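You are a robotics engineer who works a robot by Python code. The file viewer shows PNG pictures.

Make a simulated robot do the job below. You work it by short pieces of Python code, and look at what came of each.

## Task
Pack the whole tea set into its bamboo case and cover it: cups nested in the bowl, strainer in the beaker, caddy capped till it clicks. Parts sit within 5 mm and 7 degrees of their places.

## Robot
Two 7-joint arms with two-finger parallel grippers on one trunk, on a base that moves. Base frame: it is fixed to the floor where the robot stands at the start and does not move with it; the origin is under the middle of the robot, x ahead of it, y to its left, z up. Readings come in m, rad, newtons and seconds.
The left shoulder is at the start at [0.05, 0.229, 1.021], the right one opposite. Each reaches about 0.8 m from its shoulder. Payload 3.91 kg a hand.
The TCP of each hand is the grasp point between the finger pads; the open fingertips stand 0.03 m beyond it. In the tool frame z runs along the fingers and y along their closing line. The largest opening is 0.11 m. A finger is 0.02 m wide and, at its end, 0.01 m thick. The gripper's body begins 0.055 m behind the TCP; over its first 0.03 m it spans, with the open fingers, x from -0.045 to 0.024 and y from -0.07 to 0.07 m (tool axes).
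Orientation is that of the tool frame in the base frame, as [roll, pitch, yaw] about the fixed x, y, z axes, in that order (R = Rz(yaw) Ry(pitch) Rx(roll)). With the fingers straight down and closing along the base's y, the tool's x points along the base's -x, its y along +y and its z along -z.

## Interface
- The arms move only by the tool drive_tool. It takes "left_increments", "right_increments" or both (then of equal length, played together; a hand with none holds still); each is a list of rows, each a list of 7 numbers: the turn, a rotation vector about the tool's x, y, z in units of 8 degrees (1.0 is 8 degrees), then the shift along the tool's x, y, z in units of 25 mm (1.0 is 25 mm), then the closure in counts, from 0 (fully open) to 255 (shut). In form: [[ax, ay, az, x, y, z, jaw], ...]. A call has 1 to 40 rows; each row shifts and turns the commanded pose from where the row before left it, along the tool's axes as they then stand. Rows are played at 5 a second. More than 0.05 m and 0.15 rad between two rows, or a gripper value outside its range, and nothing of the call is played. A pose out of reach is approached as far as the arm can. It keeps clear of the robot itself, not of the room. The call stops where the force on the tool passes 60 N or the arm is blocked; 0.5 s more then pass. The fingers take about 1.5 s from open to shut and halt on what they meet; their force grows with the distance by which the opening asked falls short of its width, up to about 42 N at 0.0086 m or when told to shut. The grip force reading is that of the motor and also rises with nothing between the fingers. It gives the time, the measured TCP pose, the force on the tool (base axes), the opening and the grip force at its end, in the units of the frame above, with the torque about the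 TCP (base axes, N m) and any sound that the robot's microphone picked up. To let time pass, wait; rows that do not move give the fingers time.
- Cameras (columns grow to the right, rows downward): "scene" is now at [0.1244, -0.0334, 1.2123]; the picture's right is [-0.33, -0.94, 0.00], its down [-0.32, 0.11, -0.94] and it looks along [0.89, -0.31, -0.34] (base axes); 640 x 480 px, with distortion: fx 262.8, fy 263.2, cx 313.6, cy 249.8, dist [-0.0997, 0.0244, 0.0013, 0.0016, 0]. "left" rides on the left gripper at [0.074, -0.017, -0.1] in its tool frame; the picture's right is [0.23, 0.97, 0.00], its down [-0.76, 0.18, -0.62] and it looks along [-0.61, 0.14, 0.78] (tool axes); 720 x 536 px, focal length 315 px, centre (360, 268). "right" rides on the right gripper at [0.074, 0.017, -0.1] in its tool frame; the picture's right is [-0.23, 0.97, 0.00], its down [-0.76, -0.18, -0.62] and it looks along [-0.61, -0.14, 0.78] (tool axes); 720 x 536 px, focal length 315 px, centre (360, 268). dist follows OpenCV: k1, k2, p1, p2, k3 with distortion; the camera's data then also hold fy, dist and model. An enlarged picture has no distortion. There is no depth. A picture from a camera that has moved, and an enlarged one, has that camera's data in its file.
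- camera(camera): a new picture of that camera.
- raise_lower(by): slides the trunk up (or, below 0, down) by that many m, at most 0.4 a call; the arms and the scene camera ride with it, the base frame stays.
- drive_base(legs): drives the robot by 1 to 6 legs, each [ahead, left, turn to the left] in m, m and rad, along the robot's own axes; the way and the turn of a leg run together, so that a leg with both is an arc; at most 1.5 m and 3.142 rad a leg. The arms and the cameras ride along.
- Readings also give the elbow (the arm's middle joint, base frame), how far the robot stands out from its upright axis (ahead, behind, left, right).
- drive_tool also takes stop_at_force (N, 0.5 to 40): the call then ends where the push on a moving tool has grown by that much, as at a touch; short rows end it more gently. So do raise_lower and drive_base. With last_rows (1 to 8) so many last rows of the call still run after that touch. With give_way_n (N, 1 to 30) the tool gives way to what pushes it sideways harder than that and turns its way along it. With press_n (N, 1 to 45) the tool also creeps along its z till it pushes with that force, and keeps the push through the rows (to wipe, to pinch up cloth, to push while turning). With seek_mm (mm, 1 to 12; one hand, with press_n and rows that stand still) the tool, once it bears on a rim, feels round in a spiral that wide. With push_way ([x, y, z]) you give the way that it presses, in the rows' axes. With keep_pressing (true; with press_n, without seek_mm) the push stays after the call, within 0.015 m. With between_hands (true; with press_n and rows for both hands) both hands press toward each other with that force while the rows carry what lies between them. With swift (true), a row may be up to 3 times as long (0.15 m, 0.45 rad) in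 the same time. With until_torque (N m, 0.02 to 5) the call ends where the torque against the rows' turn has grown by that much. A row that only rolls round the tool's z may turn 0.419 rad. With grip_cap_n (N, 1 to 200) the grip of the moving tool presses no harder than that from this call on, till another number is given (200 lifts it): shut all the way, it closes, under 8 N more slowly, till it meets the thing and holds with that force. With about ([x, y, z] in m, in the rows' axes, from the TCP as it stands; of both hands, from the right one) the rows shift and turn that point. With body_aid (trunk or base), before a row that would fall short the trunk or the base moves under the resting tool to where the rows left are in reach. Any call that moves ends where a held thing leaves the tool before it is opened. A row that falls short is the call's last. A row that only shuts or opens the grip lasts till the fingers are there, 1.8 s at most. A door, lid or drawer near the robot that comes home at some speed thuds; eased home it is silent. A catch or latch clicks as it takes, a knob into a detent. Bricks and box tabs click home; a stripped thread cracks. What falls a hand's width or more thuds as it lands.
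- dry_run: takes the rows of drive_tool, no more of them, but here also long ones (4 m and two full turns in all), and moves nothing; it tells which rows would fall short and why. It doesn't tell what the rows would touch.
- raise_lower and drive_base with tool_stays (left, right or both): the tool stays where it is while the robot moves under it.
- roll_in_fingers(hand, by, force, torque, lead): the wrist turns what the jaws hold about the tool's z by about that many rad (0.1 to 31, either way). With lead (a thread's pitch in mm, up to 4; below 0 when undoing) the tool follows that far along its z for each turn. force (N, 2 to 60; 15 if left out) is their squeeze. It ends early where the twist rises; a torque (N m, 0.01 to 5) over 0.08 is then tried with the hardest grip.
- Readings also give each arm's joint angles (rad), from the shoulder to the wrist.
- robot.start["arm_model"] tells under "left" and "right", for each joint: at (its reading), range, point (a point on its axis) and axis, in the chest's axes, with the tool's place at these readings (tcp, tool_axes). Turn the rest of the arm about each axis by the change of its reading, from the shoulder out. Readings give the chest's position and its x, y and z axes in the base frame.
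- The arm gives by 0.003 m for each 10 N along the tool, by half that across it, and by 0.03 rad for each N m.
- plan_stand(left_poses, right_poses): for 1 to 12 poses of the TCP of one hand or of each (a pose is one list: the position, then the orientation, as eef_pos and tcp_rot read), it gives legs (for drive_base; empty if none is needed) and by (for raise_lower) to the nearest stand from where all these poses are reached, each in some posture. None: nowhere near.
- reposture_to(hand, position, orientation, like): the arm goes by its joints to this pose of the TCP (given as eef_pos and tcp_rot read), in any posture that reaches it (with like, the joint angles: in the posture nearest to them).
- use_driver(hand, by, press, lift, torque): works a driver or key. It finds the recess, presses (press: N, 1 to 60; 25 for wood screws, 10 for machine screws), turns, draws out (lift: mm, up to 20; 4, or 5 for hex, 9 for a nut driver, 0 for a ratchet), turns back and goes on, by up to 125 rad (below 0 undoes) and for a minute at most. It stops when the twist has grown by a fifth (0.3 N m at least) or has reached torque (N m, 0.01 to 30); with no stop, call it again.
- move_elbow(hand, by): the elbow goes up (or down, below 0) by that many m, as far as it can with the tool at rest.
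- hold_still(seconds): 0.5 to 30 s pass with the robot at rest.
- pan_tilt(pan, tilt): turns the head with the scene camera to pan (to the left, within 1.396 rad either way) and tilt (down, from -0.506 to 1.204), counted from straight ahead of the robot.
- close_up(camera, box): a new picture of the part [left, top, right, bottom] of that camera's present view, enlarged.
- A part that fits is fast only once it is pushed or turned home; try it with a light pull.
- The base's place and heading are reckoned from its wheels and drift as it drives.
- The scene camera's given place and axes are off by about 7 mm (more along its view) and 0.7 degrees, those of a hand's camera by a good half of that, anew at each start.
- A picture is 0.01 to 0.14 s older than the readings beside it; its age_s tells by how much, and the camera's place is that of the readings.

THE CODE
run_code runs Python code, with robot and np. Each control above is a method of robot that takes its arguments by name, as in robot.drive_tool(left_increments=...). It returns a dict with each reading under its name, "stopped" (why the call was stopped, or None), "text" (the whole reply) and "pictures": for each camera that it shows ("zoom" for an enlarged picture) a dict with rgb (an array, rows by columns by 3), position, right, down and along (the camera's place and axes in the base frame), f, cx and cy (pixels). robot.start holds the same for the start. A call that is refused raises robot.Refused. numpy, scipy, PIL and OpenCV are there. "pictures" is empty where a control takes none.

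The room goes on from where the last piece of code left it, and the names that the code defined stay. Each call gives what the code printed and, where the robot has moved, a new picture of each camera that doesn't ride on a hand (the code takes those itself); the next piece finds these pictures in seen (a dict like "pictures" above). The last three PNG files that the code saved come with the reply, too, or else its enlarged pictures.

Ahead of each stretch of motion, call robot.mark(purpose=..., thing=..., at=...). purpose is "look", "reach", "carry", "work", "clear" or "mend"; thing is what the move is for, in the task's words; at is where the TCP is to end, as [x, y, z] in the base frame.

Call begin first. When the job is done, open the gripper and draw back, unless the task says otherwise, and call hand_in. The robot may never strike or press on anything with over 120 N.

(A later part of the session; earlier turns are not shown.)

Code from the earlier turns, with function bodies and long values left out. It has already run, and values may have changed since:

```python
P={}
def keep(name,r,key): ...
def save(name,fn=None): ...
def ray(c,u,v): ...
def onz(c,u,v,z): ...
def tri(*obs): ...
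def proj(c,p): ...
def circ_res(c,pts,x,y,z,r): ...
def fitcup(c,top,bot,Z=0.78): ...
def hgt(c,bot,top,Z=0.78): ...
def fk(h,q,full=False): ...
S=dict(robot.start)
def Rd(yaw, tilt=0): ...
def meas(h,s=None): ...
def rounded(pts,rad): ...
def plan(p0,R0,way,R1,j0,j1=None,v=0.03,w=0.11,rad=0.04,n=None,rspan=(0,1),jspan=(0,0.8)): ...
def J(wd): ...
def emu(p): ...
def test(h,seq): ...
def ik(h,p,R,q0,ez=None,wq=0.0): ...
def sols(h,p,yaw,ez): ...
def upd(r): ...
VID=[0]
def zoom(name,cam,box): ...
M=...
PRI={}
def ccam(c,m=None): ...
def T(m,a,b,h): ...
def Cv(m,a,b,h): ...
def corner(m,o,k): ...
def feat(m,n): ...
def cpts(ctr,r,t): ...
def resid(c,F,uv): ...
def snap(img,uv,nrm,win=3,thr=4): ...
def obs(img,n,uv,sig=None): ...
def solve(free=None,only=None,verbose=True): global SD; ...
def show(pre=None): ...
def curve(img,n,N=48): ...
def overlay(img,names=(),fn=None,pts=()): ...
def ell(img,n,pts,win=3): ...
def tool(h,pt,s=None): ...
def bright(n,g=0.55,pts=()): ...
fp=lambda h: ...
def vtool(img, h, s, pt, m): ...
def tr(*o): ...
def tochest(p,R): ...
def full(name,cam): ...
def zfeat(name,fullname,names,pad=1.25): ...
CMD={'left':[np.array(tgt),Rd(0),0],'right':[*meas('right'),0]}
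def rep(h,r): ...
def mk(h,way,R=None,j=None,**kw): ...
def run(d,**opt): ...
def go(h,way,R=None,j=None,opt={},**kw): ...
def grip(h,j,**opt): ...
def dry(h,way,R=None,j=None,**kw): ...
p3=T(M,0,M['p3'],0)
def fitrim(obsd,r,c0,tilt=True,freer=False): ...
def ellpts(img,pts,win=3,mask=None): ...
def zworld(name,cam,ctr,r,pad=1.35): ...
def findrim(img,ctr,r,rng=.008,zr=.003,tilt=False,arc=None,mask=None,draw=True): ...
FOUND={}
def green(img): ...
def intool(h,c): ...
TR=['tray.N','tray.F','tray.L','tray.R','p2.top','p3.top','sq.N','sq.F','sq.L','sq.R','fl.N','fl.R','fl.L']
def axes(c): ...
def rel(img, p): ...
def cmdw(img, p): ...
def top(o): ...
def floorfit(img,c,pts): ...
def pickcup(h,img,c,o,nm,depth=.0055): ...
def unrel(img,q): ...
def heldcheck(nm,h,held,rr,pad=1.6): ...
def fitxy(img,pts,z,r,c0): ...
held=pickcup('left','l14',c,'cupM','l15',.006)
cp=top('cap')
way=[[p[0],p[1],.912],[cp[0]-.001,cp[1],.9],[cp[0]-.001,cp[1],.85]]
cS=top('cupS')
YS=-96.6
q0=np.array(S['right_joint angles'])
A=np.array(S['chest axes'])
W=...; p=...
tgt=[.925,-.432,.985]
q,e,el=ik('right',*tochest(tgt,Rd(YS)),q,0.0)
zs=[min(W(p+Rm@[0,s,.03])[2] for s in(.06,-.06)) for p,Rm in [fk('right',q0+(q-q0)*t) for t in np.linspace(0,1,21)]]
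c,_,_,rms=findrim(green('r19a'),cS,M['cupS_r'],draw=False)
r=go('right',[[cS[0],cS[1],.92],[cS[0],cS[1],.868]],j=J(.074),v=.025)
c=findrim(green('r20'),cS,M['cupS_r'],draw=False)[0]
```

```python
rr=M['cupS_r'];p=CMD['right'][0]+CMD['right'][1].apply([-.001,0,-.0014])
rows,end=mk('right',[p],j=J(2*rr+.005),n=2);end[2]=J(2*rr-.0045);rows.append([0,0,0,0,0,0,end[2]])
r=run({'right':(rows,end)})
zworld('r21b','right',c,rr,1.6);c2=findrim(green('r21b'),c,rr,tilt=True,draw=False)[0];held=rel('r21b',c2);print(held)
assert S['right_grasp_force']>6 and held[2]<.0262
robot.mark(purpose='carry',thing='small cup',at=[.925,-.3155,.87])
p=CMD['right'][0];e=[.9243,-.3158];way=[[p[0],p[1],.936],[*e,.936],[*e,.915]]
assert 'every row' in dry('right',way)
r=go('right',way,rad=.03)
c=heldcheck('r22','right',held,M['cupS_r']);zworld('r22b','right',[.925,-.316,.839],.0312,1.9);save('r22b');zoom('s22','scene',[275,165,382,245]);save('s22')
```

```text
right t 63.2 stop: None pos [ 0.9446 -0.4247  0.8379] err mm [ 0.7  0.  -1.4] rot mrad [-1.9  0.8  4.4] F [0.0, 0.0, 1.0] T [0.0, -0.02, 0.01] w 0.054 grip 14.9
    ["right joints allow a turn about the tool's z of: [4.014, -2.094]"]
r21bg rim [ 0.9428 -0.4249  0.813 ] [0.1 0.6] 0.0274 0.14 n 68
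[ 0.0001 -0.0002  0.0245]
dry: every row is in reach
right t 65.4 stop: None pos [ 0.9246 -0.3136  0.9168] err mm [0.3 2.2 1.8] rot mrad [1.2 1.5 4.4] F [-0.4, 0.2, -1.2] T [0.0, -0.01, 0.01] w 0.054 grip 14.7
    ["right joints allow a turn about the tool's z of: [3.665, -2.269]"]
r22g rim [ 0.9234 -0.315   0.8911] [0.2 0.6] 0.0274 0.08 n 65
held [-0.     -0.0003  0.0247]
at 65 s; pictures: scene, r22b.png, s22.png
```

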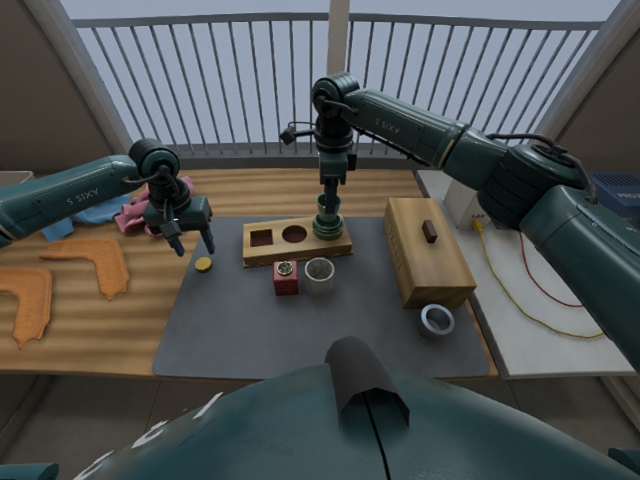

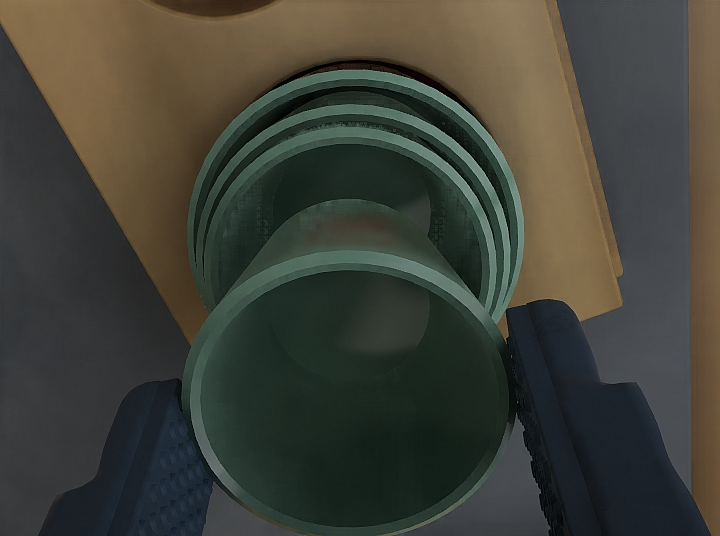

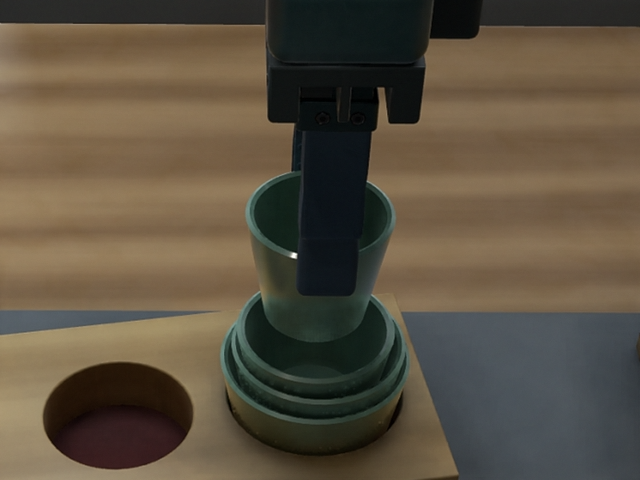

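```python
pts=[(203,268),(208,225),(240,172),(290,138),(350,126),(410,138),(462,177),(490,225),(496,265),(492,300)]
print(fitrim({'r22b':pts},.0312,[.925,-.316,.839],False))
b=fitxy('r22b',pts,.8392,.0312,[.925,-.316]);d=cmdw('r22',b)-cmdw('r22',c);print(d)
assert np.hypot(*d[:2])<.004
p=CMD['right'][0]+[d[0],d[1],d[2]+.0075]
r=go('right',[p+[0,0,.015],p],v=.007,rad=.01,opt=dict(stop_at_force=3))
c=heldcheck('r23','right',held,M['cupS_r'],2.1);save('r23');zoom('s23','scene',[275,175,382,255]);save('s23')
```

```text
(array([ 0.9224, -0.316 ,  0.8356]), array([0., 0.]), np.float64(0.0312), 0.07)
fitxy [ 0.9226 -0.3152] 0.67
[-0.0008 -0.0004 -0.0519]
right t 68.2 stop: stopped in row 9 (right hand): the force on the tool changed by as much as was asked; the commanded pose now lies on the row's line, as far along as the tool got pos [ 0.9235 -0.3164  0.8721] err mm [ 0.  -0.2  1.5] rot mrad [ 0.9 -0.7  4.4] F [-0.1, -0.1, 0.8] T [-0.01, 0.01, 0.0] w 0.054 grip 14.2
    ["right joints allow a turn about the tool's z of: [3.84, -2.269]", "stopped in row 9 (right hand): the force on the tool changed by as much as was asked; the commanded pose now lies on the row's line, as far along as the tool got"]
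r23g rim [ 0.9231 -0.3166  0.8445] [0.2 0.3] 0.0274 0.18 n 70
held [ 0.     -0.0002  0.0247]
at 68 s; pictures: scene, r23.png, s23.png
```

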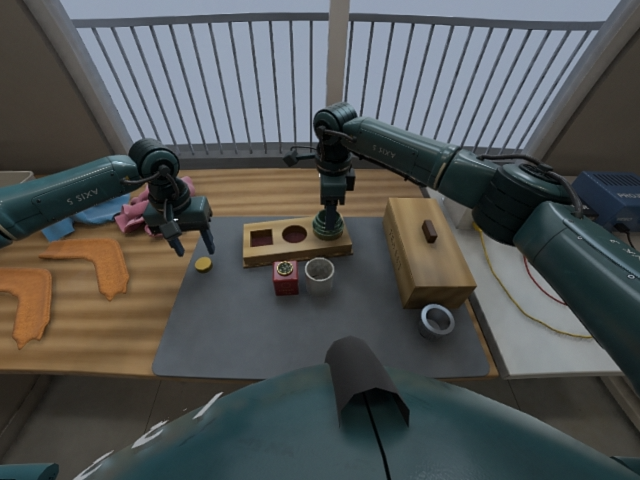

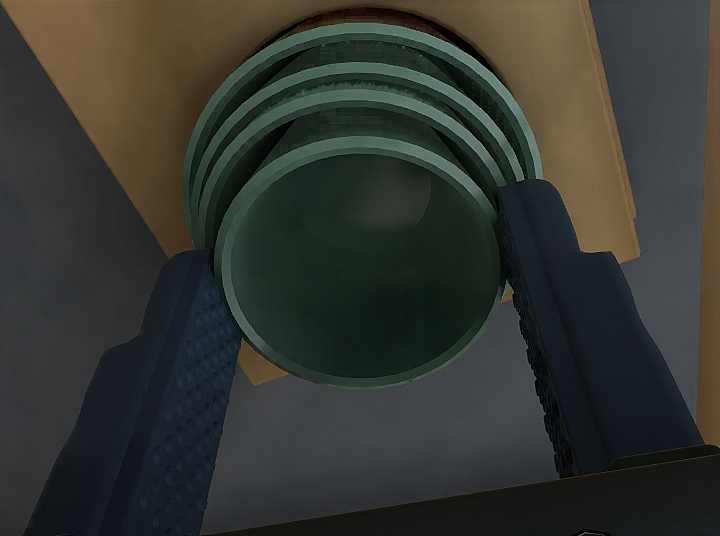

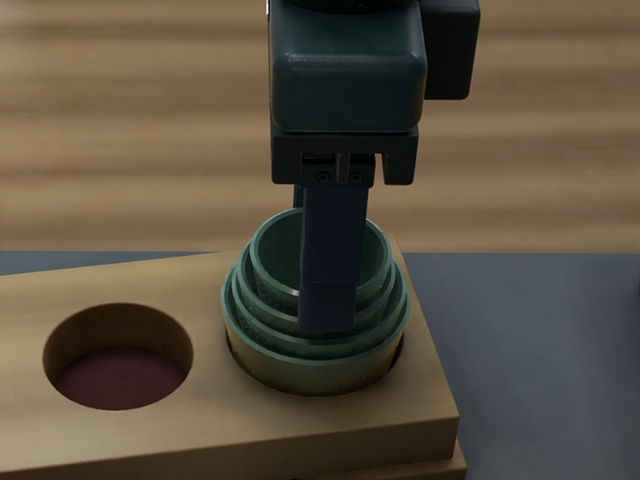

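```python
robot.mark(purpose='clear',thing='small cup',at=[.924,-.316,.92])
r=grip('right',J(.068))
cB=top('beaker');robot.mark(purpose='reach',thing='beaker',at=[float(cB[0]),float(cB[1]),.842])
p=CMD['right'][0];way=[[p[0],p[1],.92],[cB[0]-.001,cB[1],.92],[cB[0]-.001,cB[1],.885]]
assert 'every row' in dry('right',way)
r=go('right',way,j=J(.08),rad=.03)
zworld('r24','right',cB,M['beaker_r']);c=findrim('r24',cB,M['beaker_r'])[0];print(rel('r24',c));save('r24F')
zworld('s24','scene',[p3[0],p3[1],.83],.045);save('s24')
```

```text
right t 68.8 stop: None pos [ 0.9235 -0.3164  0.872 ] err mm [ 0.   0.  -0.1] rot mrad [ 0.9 -0.7  4.4] F [-0.2, 0.1, -0.1] T [0.0, -0.01, 0.02] w 0.0679 grip 0.0
    ["right joints allow a turn about the tool's z of: [3.84, -2.269]"]
dry: every row is in reach
right t 71.0 stop: None pos [ 0.7889 -0.2777  0.881 ] err mm [-1.   0.2 -4. ] rot mrad [-2.6  3.9  3.4] F [-1.2, -0.2, 0.1] T [0.02, 0.0, -0.02] w 0.079 grip 0.1
    ["right joints allow a turn about the tool's z of: [3.316, -2.793]"]
r24 rim [ 0.7873 -0.2796  0.8286] [0. 0.] 0.0291 0.04 n 72
[-0.0012 -0.0017  0.0532]
at 71 s; pictures: scene, r24_f.png, r24F.png, s24.png
```

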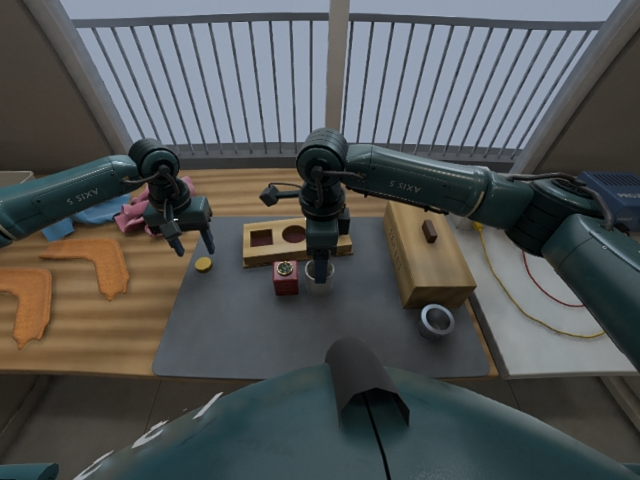

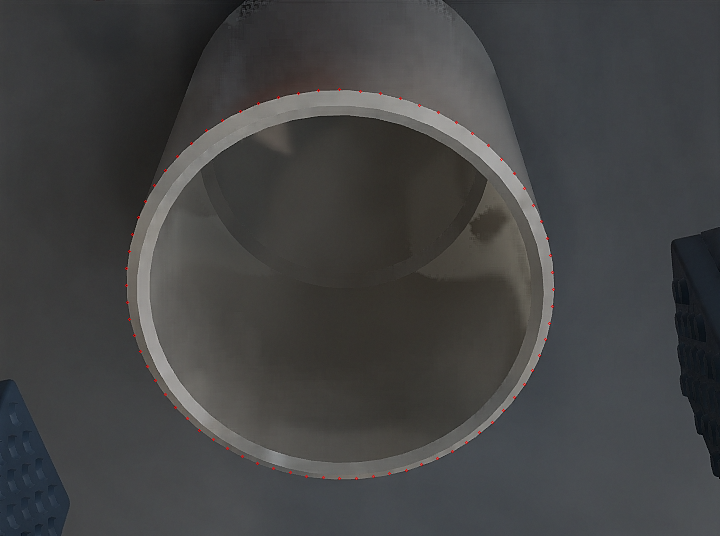

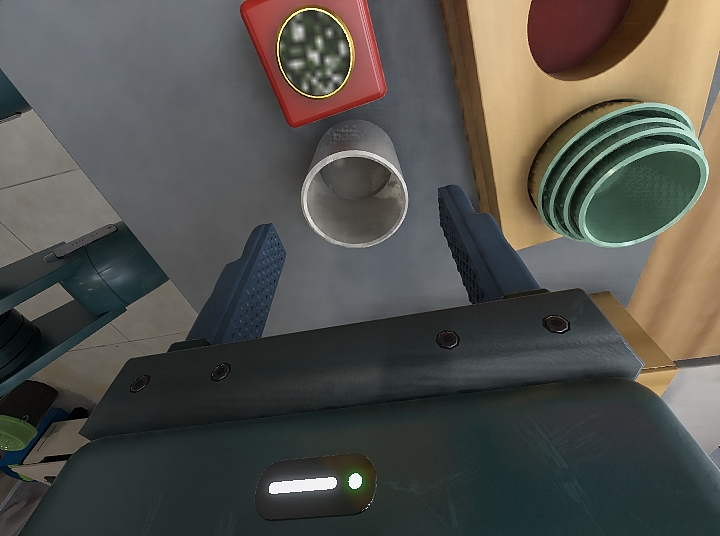

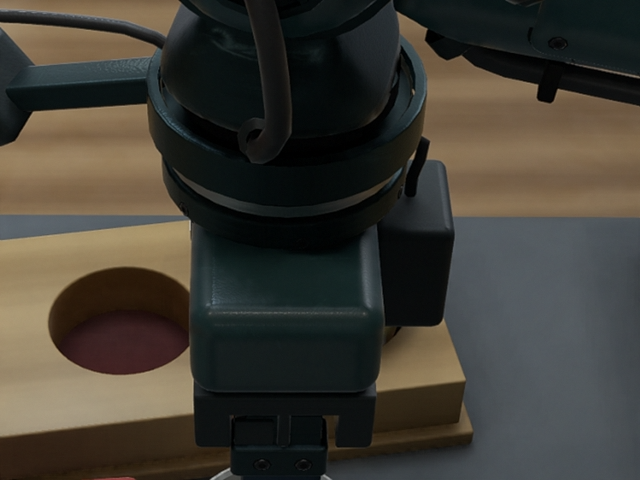

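```python
zoom('r24c','right',[210,0,420,156])
def pickround(h,img,c,rr,nm,depth,sq=.0045,op=.016,**kw):
    p=cmdw(img,c);p=.7*p+.3*c+[0,0,.03-depth]
    r=go(h,[p],j=J(2*rr+op),v=.014);assert not r['stopped']
    zworld(nm,h,c,rr,1.6);c2,tl,_,rms=findrim(nm,c,rr,rng=.005,**kw);q=rel(nm,c2);print('before closing',q)
    assert rms<.3 and len(FOUND[nm])>45 and np.hypot(q[0],q[1])<.003 and abs(q[2]-.03+depth)<max(.0012,depth*.2)
    r=grip(h,J(2*rr-sq))
    zworld(nm+'b',h,c,rr,1.6);c2=findrim(nm+'b',c,rr,rng=.005,tilt=True,**kw)[0];q=rel(nm+'b',c2);print('held',q);return q
held=pickround('right','r24',c,M['beaker_r'],'r25',.02)
assert S['right_grasp_force']>6
p2=T(M,0,M['p2'],0);print(p2)
robot.mark(purpose='carry',thing='beaker',at=[float(p2[0]),float(p2[1]),.847])
p=CMD['right'][0];e=p2[:2]+[-.0015,-.0005];way=[[p[0],p[1],.905],[*e,.905],[*e,.883]]
assert 'every row' in dry('right',way)
r=go('right',way,rad=.025)
zworld('r26','right',tool('right',held),M['beaker_r'],1.6);c=findrim('r26',unrel('r26',held),M['beaker_r'],rng=.002,zr=.001,tilt=True,draw=False)[0];print(rel('r26',c))
overlay('r26F',TR);zworld('r26b','right',p2+[0,0,.033],.03,2.2);overlay('r26b',TR);zoom('s26','scene',[240,175,347,255]);overlay('s26',TR)
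```

```text
right t 72.3 stop: None pos [ 0.7882 -0.2798  0.839 ] err mm [ 0.3 -0.7 -1.8] rot mrad [-4.6  4.1  5.4] F [-0.5, -0.2, 0.1] T [0.01, 0.0, 0.0] w 0.0761 grip 0.2
    ["right joints allow a turn about the tool's z of: [3.316, -2.793]"]
r25 rim [ 0.7868 -0.2785  0.8286] [ 0. -0.] 0.0291 0.05 n 66
before closing [0.0006 0.0004 0.0094]
right t 73.0 stop: None pos [ 0.7883 -0.2798  0.839 ] err mm [ 0.4 -0.7 -1.8] rot mrad [-4.7  3.2 -4.6] F [1.8, 0.7, -0.7] T [-0.02, -0.02, 0.0] w 0.0575 grip 13.0
    ["right joints allow a turn about the tool's z of: [3.316, -2.793]"]
r25b rim [ 0.7855 -0.2787  0.8296] [-0.  -0.6] 0.0291 0.13 n 71
held [ 0.0006 -0.0004  0.0085]
[ 0.923  -0.2349  0.7674]
dry: every row is in reach
right t 75.2 stop: None pos [ 0.9198 -0.2362  0.8826] err mm [-1.7 -0.8 -0.4] rot mrad [-3.6  4.  -2.6] F [-0.4, -0.2, -0.5] T [-0.02, 0.03, -0.03] w 0.0575 grip 13.3
    ["right joints allow a turn about the tool's z of: [3.665, -2.269]"]
r26 rim [ 0.9181 -0.2358  0.8725] [-0.1 -0.7] 0.0291 0.1 n 71
[ 0.0006 -0.0004  0.0086]
at 75 s; pictures: scene, r26F_o.png, r26b_o.png, s26_o.png
```

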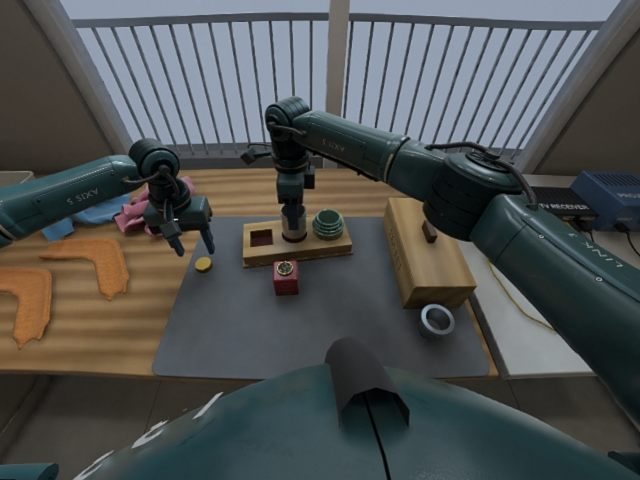

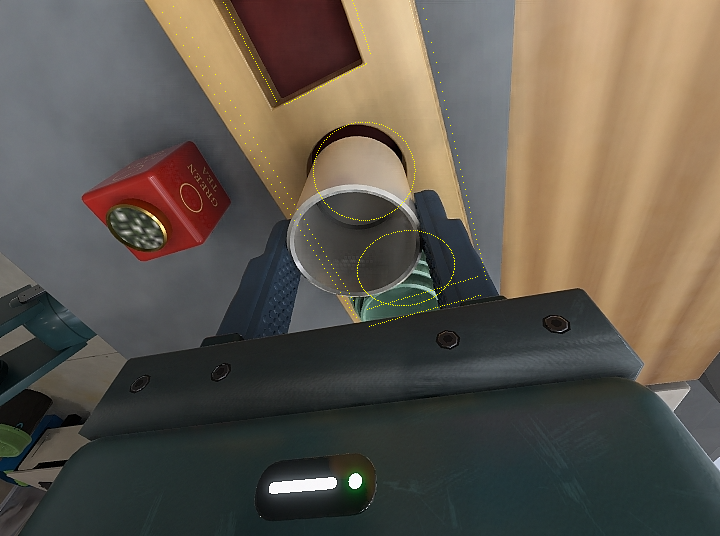

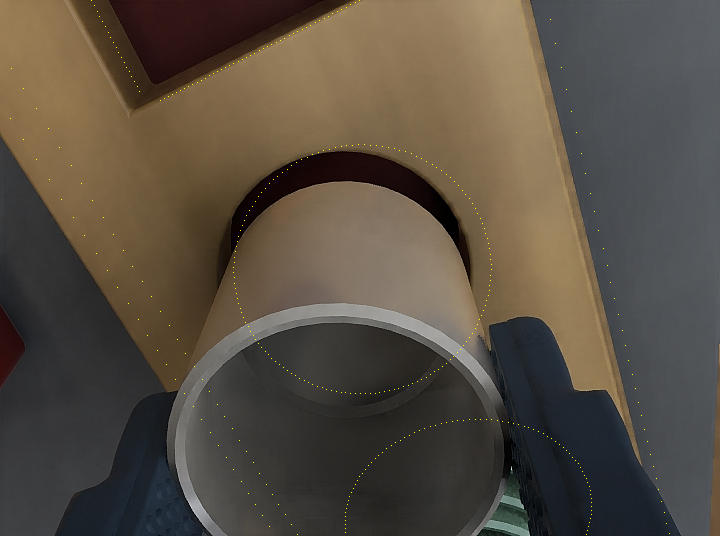

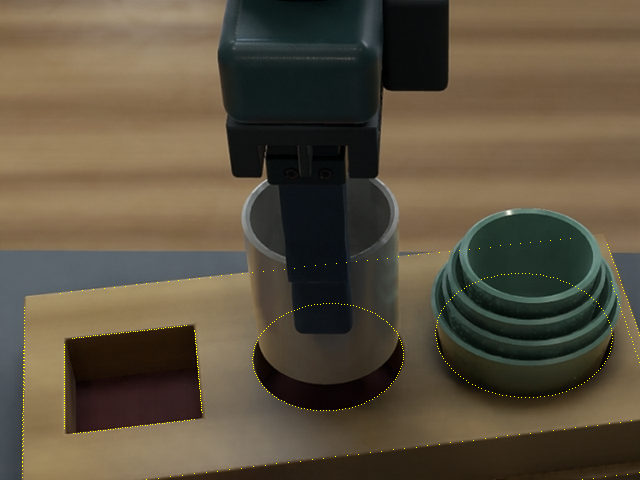

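```python
def seg(img,n,a,b,win=3,N=12):
    a,b=np.array(a,float),np.array(b,float);d=(b-a)/np.linalg.norm(b-a);uv=a+np.linspace(.05,.95,N)[:,None]*(b-a)
    obs(img,n,snap(img,uv,np.tile([-d[1],d[0]],(N,1)),win,thr=2))
def arc(img,n,pts,win=3):
    pts=np.array(pts,float);d=np.gradient(pts,axis=0);d/=np.linalg.norm(d,axis=1)[:,None]
    o=snap(img,pts,np.stack([-d[:,1],d[:,0]],1),win,thr=1.5)
    if n: obs(img,n,o)
    return o
def resect(img,sp=.005,sr=.004):
    vid=P[img]['vid'];ks=[f"v{vid}{i}" for i in range(6)]
    for i,k in enumerate(ks): PRI[k]=(0,sp if i<3 else sr)
    solve(ks,only=lambda k:P[k[0]]['vid']==vid);print([f"{M[k]*1000:.1f}({SD[k]*1000:.1f})" for k in ks])
seg('r26b','tray.N',(0,137),(165,391));seg('r26b','sq.R',(132,113),(358,2));seg('r26b','sq.N',(72,0),(132,113));seg('r26b','tray.F',(522,0),(612,385));seg('r26b','fl.F',(531,0),(618,385))
arc('r26b','p2.top',[(218,265),(228,222),(255,185),(295,160),(345,151),(395,160),(437,187),(464,226),(475,270)])
seg('r26F','tray.N',(146,0),(288,215));seg('r26F','sq.F',(343,0),(364,64));seg('r26F','fl.F',(415,0),(462,190));seg('r26F','sq.N',(218,0),(274,108))
resect('r26b');overlay('r26b')
c,tl,_,_=fitrim({'r26':FOUND['r26']},M['beaker_r'],c);print('rim',c,tl)
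foot=arc('r26b',None,[(240,236),(262,211),(300,189),(350,181),(400,193),(435,218),(456,246)])
b=fitxy('r26b',foot,c[2]-.0624,.0278,c);print('foot',b,'pocket',p2);print(fitrim({'r26b':foot},.0278,b,False))
```

```text
worst [(0.8, 'r26b', 'sq.N'), (0.7, 'r26F', 'sq.F'), (0.6, 'r26b', 'fl.F'), (0.5, 'r26b', 'tray.N'), (0.4, 'r26b', 'tray.F'), (0.4, 'r26b', 'sq.R')]
['5.1(0.6)', '-0.6(0.6)', '-1.4(0.3)', '0.6(3.3)', '-3.3(2.4)', '-4.5(2.2)']
rim [ 0.9229 -0.236   0.8732] [ 0.1 -0.5]
fitxy [ 0.9234 -0.2355] 0.11
foot [ 0.9234 -0.2355  0.8108] pocket [ 0.923  -0.2349  0.7674]
(array([ 0.9236, -0.2351,  0.8126]), array([-0., -0.]), np.float64(0.0278), 0.03)
at 75 s; pictures: r26b_o.png
```

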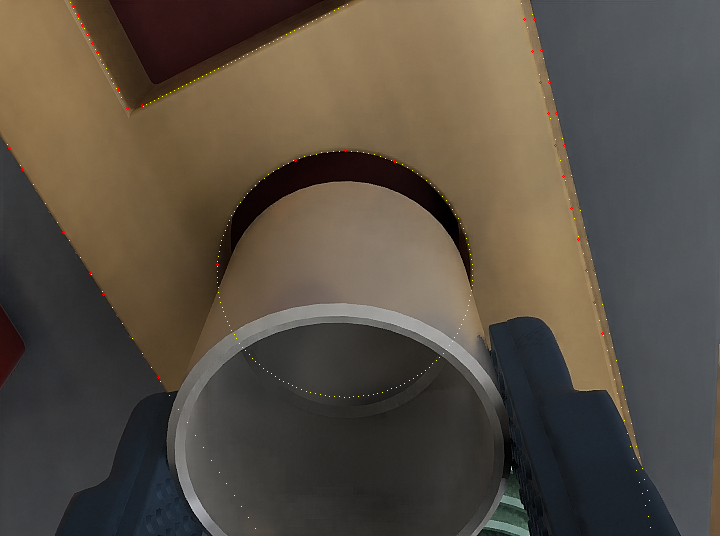

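```python
p=CMD['right'][0]+[-.0002,.0006,-.0365]
r=go('right',[p],v=.007,opt=dict(stop_at_force=3))
zworld('r27','right',tool('right',held),M['beaker_r'],2);c=findrim('r27',unrel('r27',held),M['beaker_r'],rng=.002,zr=.001,tilt=True)[0];print(rel('r27',c));zoom('s27','scene',[240,175,347,255]);overlay('s27',TR)
```

```text
right t 77.7 stop: stopped in row 7 (right hand): the force on the tool changed by as much as was asked; the commanded pose now lies on the row's line, as far along as the tool got pos [ 0.9213 -0.2351  0.8474] err mm [-0.  -0.3  0.9] rot mrad [-3.6  4.  -2.6] F [-0.7, 0.4, 1.0] T [0.01, 0.02, 0.02] w 0.057 grip 12.9
    ["right joints allow a turn about the tool's z of: [3.665, -2.269]", "stopped in row 7 (right hand): the force on the tool changed by as much as was asked; the commanded pose now lies on the row's line, as far along as the tool got"]
r27 rim [ 0.92   -0.2357  0.8373] [-0.1 -0.7] 0.0291 0.1 n 70
[ 0.0006 -0.0004  0.0086]
at 78 s; pictures: scene, r27_f.png, s27_o.png
```

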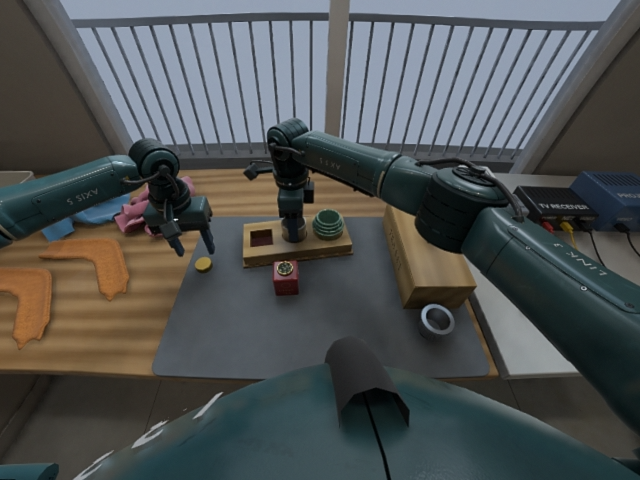

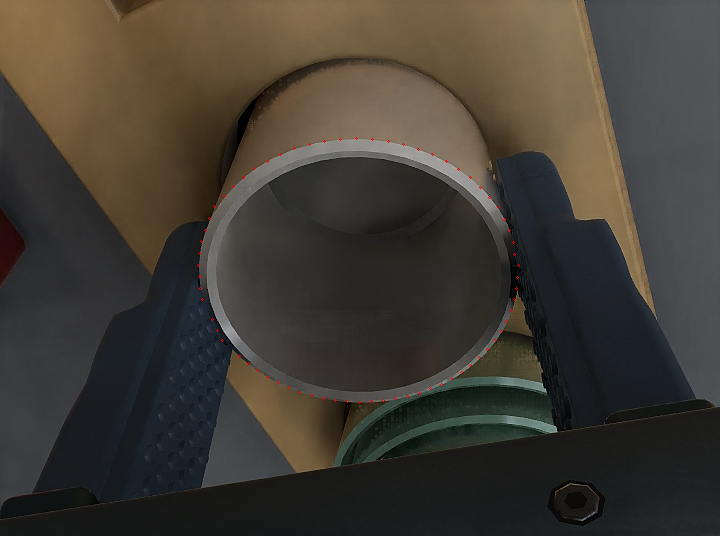

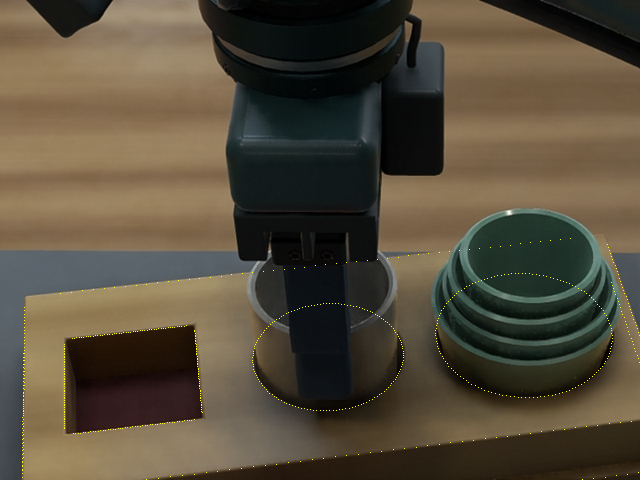

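```python
robot.mark(purpose='clear',thing='beaker',at=[.921,-.235,.92])
r=grip('right',J(.073))
cT=top('strainer');robot.mark(purpose='reach',thing='strainer',at=[float(cT[0]),float(cT[1]),.84])
p=CMD['right'][0];way=[[p[0],p[1],.925],[cT[0]-.002,cT[1],.925],[cT[0]-.002,cT[1],.868]]
kw=dict(R=Rd(-12),j=J(.08),rad=.03,rspan=(.1,.92))
assert 'every row' in dry('right',way,**kw)
r=go('right',way,**kw)
zworld('r28','right',cT,M['strainer_r'],1.6);c=findrim('r28',cT,M['strainer_r'])[0];print(rel('r28',c));save('r28F')
zoom('s28','scene',[235,185,365,282]);overlay('s28',TR)
```

```text
right t 78.2 stop: None pos [ 0.9213 -0.2351  0.8474] err mm [0. 0. 0.] rot mrad [-3.6  4.  -2.6] F [0.3, 0.2, -0.5] T [0.0, 0.0, 0.0] w 0.0728 grip 0.0
    ["right joints allow a turn about the tool's z of: [3.665, -2.269]"]
dry: every row is in reach
right t 82.8 stop: None pos [ 0.6661 -0.4786  0.8688] err mm [2.4 1.8 0.8] rot mrad [-0.  -3.1 -2.2] F [0.5, 0.6, 0.2] T [0.0, 0.02, -0.01] w 0.079 grip 0.0
    ["right joints allow a turn about the tool's z of: [4.887, -1.222]"]
r28 rim [ 0.666  -0.4813  0.8153] [-0.  0.] 0.0301 0.04 n 72
[ 0.0008 -0.0012  0.0541]
at 83 s; pictures: scene, r28_f.png, r28F.png, s28_o.png
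```

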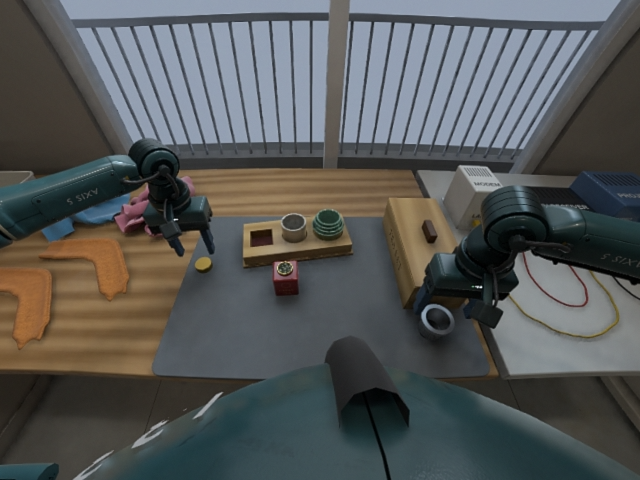

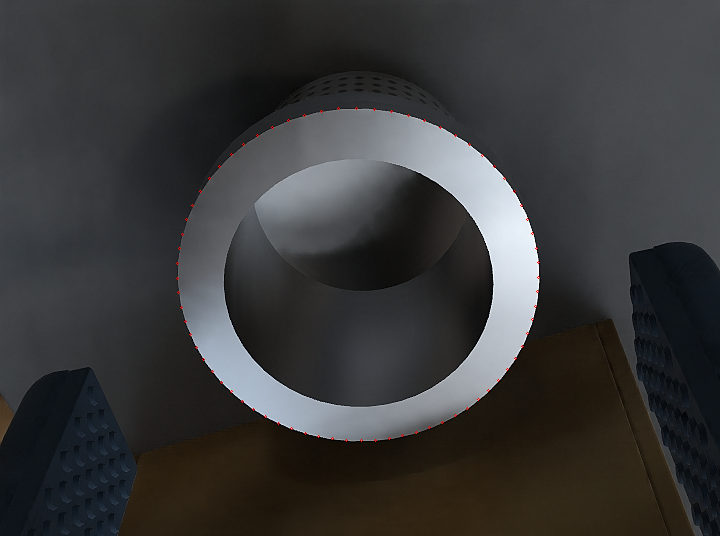

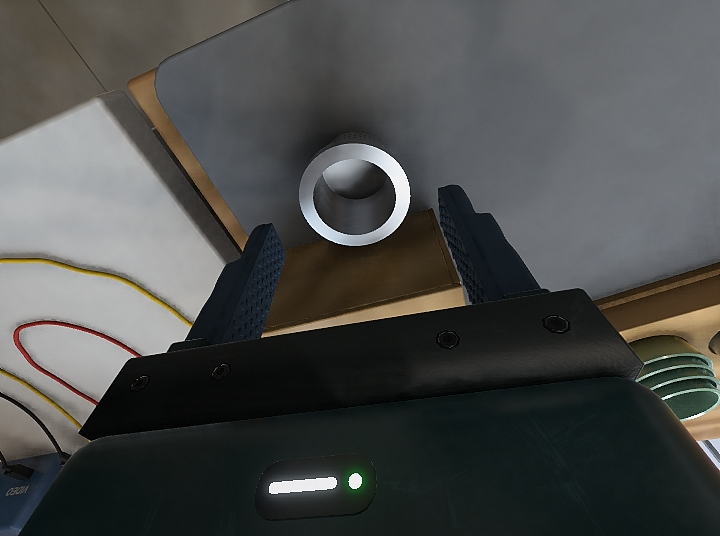

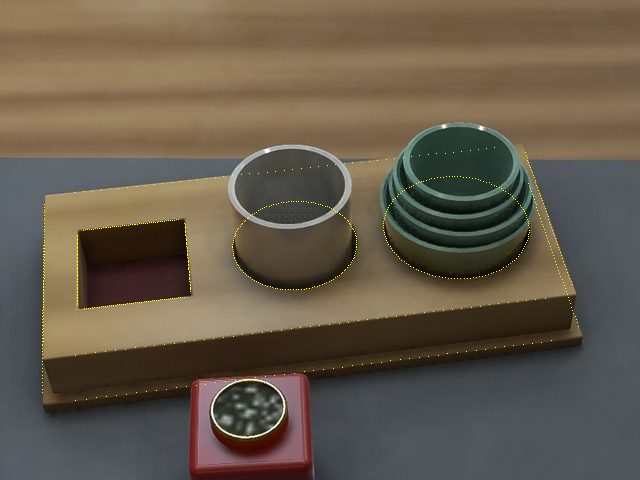

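```python
rr=M['strainer_r'];p=.6*cmdw('r28',c)+.4*c+[0,0,.03-.0045]
r=go('right',[p],j=J(2*rr+.015),v=.013);assert not r['stopped']
zworld('r29','right',c,rr,1.6);c2,tl,_,rms=findrim('r29',c,rr,rng=.005,draw=False);q=rel('r29',c2);print('before closing',q);save('r29')
assert rms<.3 and len(FOUND['r29'])>50 and np.hypot(q[0],q[1])<.003 and .0232<q[2]<.0262
r=grip('right',J(2*rr-.0045))
zworld('r29b','right',c,rr,1.6);c2=findrim('r29b',c,rr,rng=.005,tilt=True,draw=False)[0];held=rel('r29b',c2);print('held',held)
assert S['right_grasp_force']>6
robot.mark(purpose='carry',thing='strainer',at=[.921,-.235,.869])
p=CMD['right'][0];e=[.921,-.2345];way=[[p[0],p[1],.948],[*e,.948],[*e,.919]];kw=dict(R=Rd(-55),rad=.03,rspan=(.15,.92))
assert 'every row' in dry('right',way,**kw)
r=go('right',way,**kw)
zworld('r30','right',tool('right',held),rr,2.2);c=findrim('r30',unrel('r30',held),rr,rng=.002,zr=.001,tilt=True)[0];print(rel('r30',c));save('r30F');zoom('s30','scene',[240,170,347,250]);save('s30')
```

```text
right t 83.9 stop: None pos [ 0.6646 -0.4805  0.8417] err mm [0.6 0.9 1.7] rot mrad [-0.  -3.1 -2.2] F [-0.6, 1.3, 0.2] T [-0.01, 0.0, 0.02] w 0.0749 grip 0.1
    ["right joints allow a turn about the tool's z of: [4.887, -1.222]"]
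r29 rim [ 0.6641 -0.4811  0.8153] [-0.  0.] 0.0301 0.04 n 72
before closing [0.0001 0.0013 0.0264]
Traceback (most recent call last):
  File "code52", line 4, in <module>
    assert rms<.3 and len(FOUND['r29'])>50 and np.hypot(q[0],q[1])<.003 and .0232<q[2]<.0262
           ^^^^^^^^^^^^^^^^^^^^^^^^^^^^^^^^^^^^^^^^^^^^^^^^^^^^^^^^^^^^^^^^^^^^^^^^^^^^^^^^^
AssertionError
at 84 s; pictures: scene, r29.png
```

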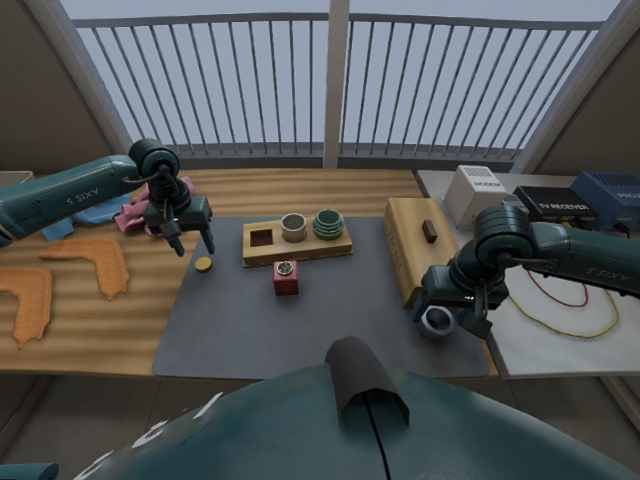

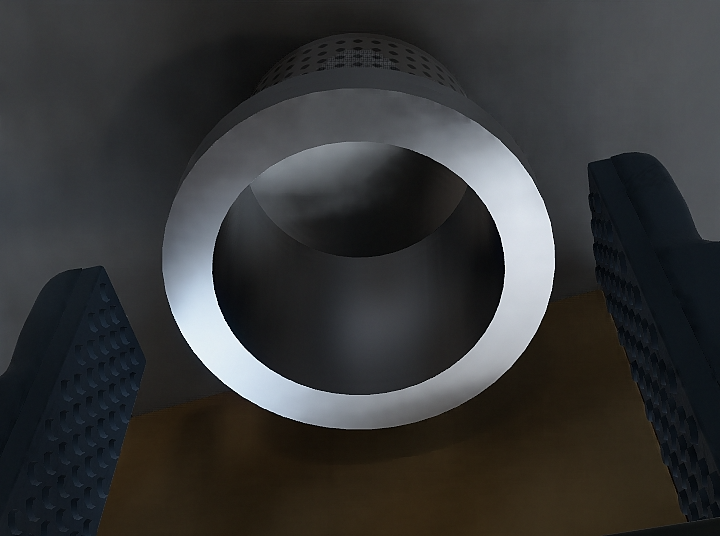

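```python
def closein(h,dt,wd,sq=.0045,jj=None):
    rows,end=mk(h,[CMD[h][0]+CMD[h][1].apply(dt)],j=J(wd+.006),n=2);end[2]=jj or J(wd-sq);rows.append([0,0,0,0,0,0,end[2]]);return run({h:(rows,end)})
r=closein('right',[0,.001,.0018],2*rr)
zworld('r29b','right',c,rr,1.6);c2=findrim('r29b',c,rr,rng=.005,tilt=True,draw=False)[0];held=rel('r29b',c2);print('held',held)
assert S['right_grasp_force']>6 and held[2]<.0262
robot.mark(purpose='carry',thing='strainer',at=[.921,-.235,.869])
p=CMD['right'][0];e=[.921,-.2345];way=[[p[0],p[1],.948],[*e,.948],[*e,.919]];kw=dict(R=Rd(-55),rad=.03,rspan=(.15,.92))
assert 'every row' in dry('right',way,**kw)
r=go('right',way,**kw)
zworld('r30','right',tool('right',held),rr,2.2);c=findrim('r30',unrel('r30',held),rr,rng=.002,zr=.001,tilt=True)[0];print(rel('r30',c));save('r30F');zoom('s30','scene',[240,170,347,250]);save('s30')
```

```text
right t 84.9 stop: None pos [ 0.664  -0.4819  0.8388] err mm [-0.2 -1.5  0.6] rot mrad [-1.2 -2.8 -2.2] F [0.8, -0.4, 0.3] T [0.01, 0.01, -0.01] w 0.0586 grip 12.4
    ["right joints allow a turn about the tool's z of: [4.887, -1.222]"]
r29b rim [ 0.6646 -0.4829  0.8153] [-0.1 -0. ] 0.0301 0.06 n 68
held [-0.0001 -0.0003  0.0237]
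dry: every row is in reach
right t 89.2 stop: None pos [ 0.9226 -0.2333  0.9192] err mm [1.6 1.2 0.2] rot mrad [-3.4 -0.4  5.3] F [0.7, -0.2, -0.5] T [0.01, 0.0, 0.02] w 0.0586 grip 12.5
    ["right joints allow a turn about the tool's z of: [4.363, -1.571]"]
r30 rim [ 0.9207 -0.2355  0.8951] [-0.1  0. ] 0.0301 0.14 n 66
[-0.0001 -0.0003  0.0238]
at 89 s; pictures: scene, r30_f.png, r30F.png, s30.png
```

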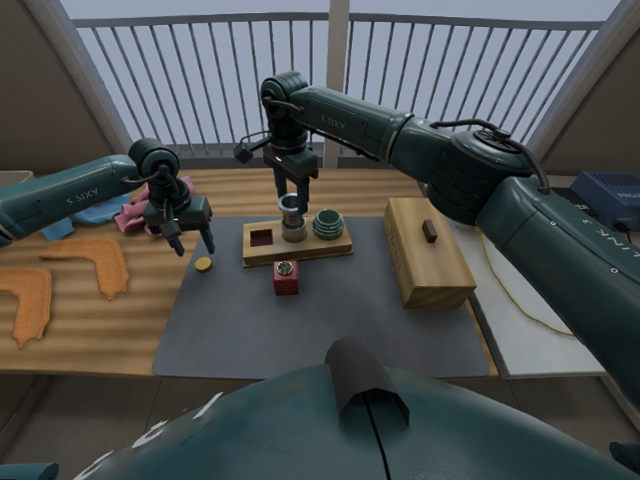

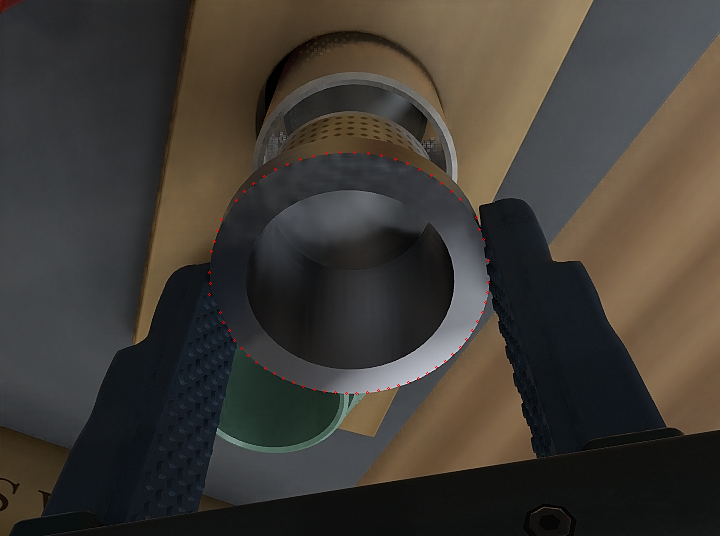

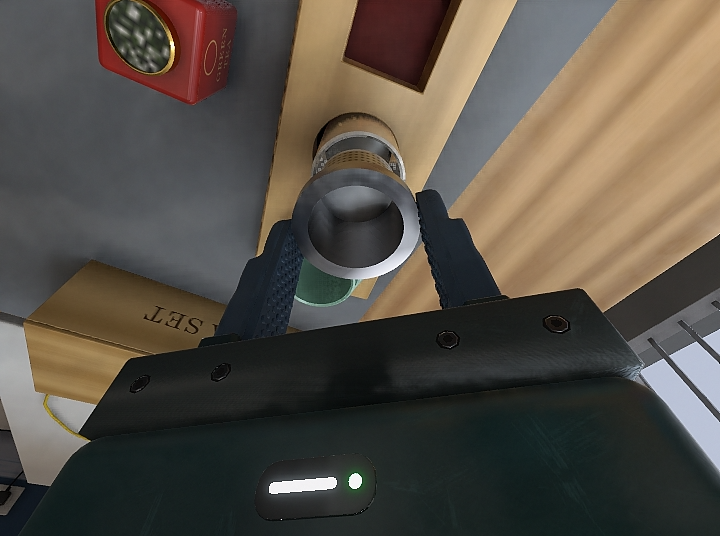

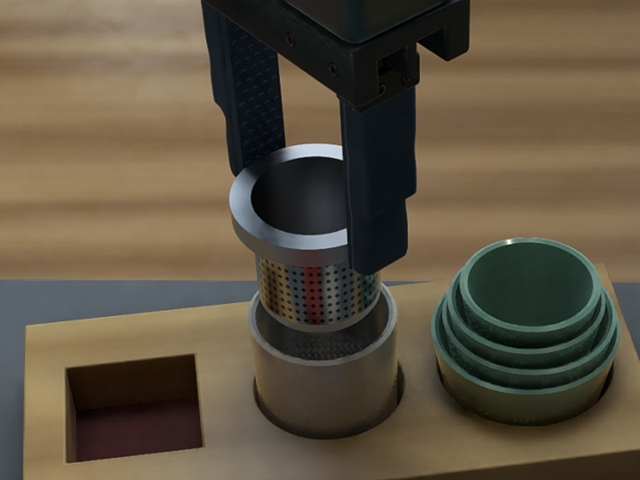

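```python
pts=arc('r30',None,[(254,162),(260,133),(280,102),(315,78),(355,71),(395,80),(428,102),(450,136),(458,172)])
print(fitrim({'r30':pts},.0291,[.921,-.235,.837],False))
b=fitxy('r30',pts,.8373,.0291,[.921,-.235]);d=cmdw('r30',b)-cmdw('r30',c);print(d)
assert np.hypot(*d[:2])<.004
p=CMD['right'][0]+[d[0],d[1],d[2]+.0058]
r=go('right',[p+[0,0,.043],p],v=.007,rad=.005,opt=dict(stop_at_force=3))
zworld('r31','right',tool('right',held),rr,2.2);c=findrim('r31',unrel('r31',held),rr,rng=.002,zr=.001,tilt=True)[0];print(rel('r31',c));zoom('s31','scene',[240,175,347,255]);save('s31')
```

```text
(array([ 0.9216, -0.2358,  0.8359]), array([0., 0.]), np.float64(0.0291), 0.03)
fitxy [ 0.9214 -0.2355] 0.21
[ 0.0006  0.0001 -0.0578]
right t 92.1 stop: stopped in row 10 (right hand): the force on the tool changed by as much as was asked; the commanded pose now lies on the row's line, as far along as the tool got pos [ 0.922  -0.2342  0.8723] err mm [0.4 0.2 5.3] rot mrad [-2.7 -1.4  5.3] F [-0.5, -0.2, 1.2] T [0.01, -0.01, -0.04] w 0.0586 grip 11.9
    ["right joints allow a turn about the tool's z of: [4.363, -1.571]", "stopped in row 10 (right hand): the force on the tool changed by as much as was asked; the commanded pose now lies on the row's line, as far along as the tool got"]
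r31 rim [ 0.9211 -0.2347  0.8467] [-0.3 -0.1] 0.0301 0.13 n 67
[-0.0001 -0.0003  0.0238]
at 92 s; pictures: scene, r31_f.png, s31.png
```

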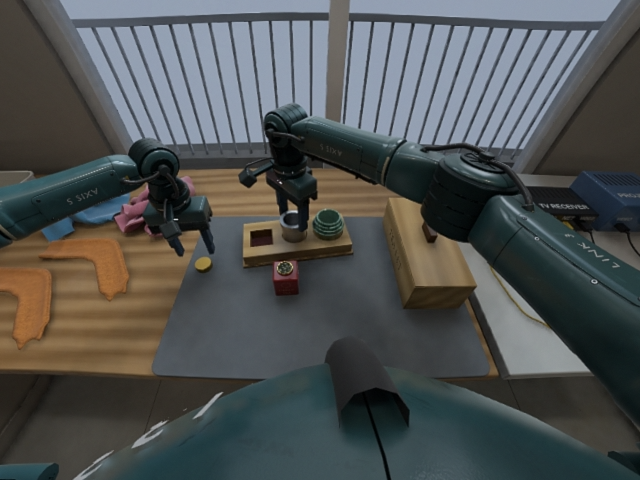

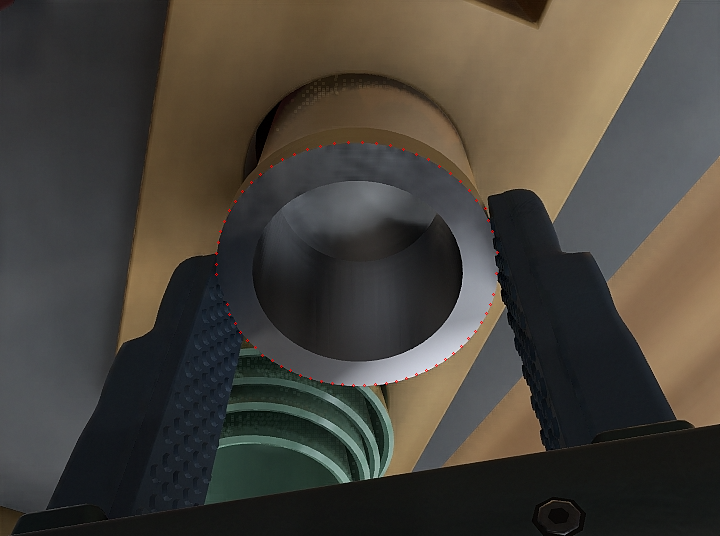

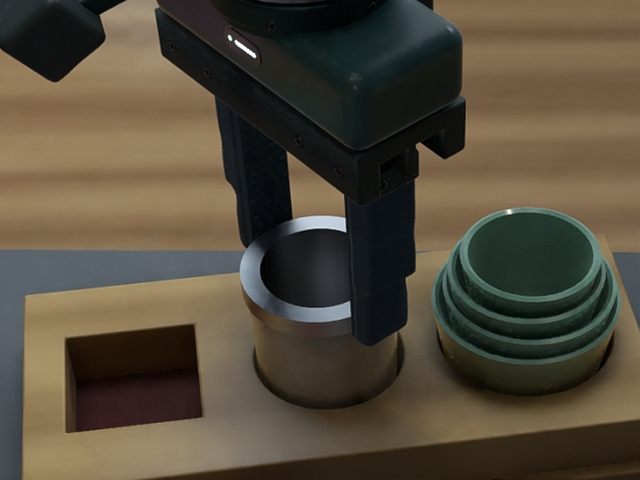

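```python
robot.mark(purpose='clear',thing='strainer',at=[.922,-.234,.93])
r=grip('right',J(.073))
robot.mark(purpose='reach',thing='cover',at=[.837,-.517,.885])
p=CMD['right'][0];way=[[p[0],p[1],.945],[.8365,-.517,.95],[.8365,-.517,.932]];kw=dict(R=Rd(-6.6),j=J(.045),rad=.035,rspan=(.12,.95),jspan=(.3,.9))
assert 'every row' in dry('right',way,**kw)
r=go('right',way,**kw)
zworld('l32','left',cp,M['cap_r'],2);c=findrim('l32',cp,M['cap_r'])[0];print(rel('l32',c))
zoom('s32','scene',[235,185,365,282]);overlay('s32',TR);full('r32F','right');overlay('r32F',['cov.L','cov.R','cov.N','cov.F'])
```

```text
right t 92.8 stop: None pos [ 0.9216 -0.2345  0.8715] err mm [-0.4 -0.3 -0.8] rot mrad [-2.7 -1.4  5.3] F [-0.4, -0.9, 0.0] T [0.02, -0.02, 0.02] w 0.0726 grip 0.1
    ["right joints allow a turn about the tool's z of: [4.363, -1.571]"]
dry: every row is in reach
right t 96.3 stop: None pos [ 0.8366 -0.5172  0.9313] err mm [ 0.1 -0.2 -0.7] rot mrad [-3.8 -1.6  0.6] F [0.1, 0.3, -0.4] T [0.01, -0.02, -0.02] w 0.045 grip 0.0
    ["right joints allow a turn about the tool's z of: [5.236, -0.524]"]
l32 rim [ 0.8725 -0.0183  0.7787] [-0.  0.] 0.0183 0.03 n 72
[-0.0021 -0.0008  0.0727]
at 96 s; pictures: scene, l32_f.png, s32_o.png, r32F_o.png
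```

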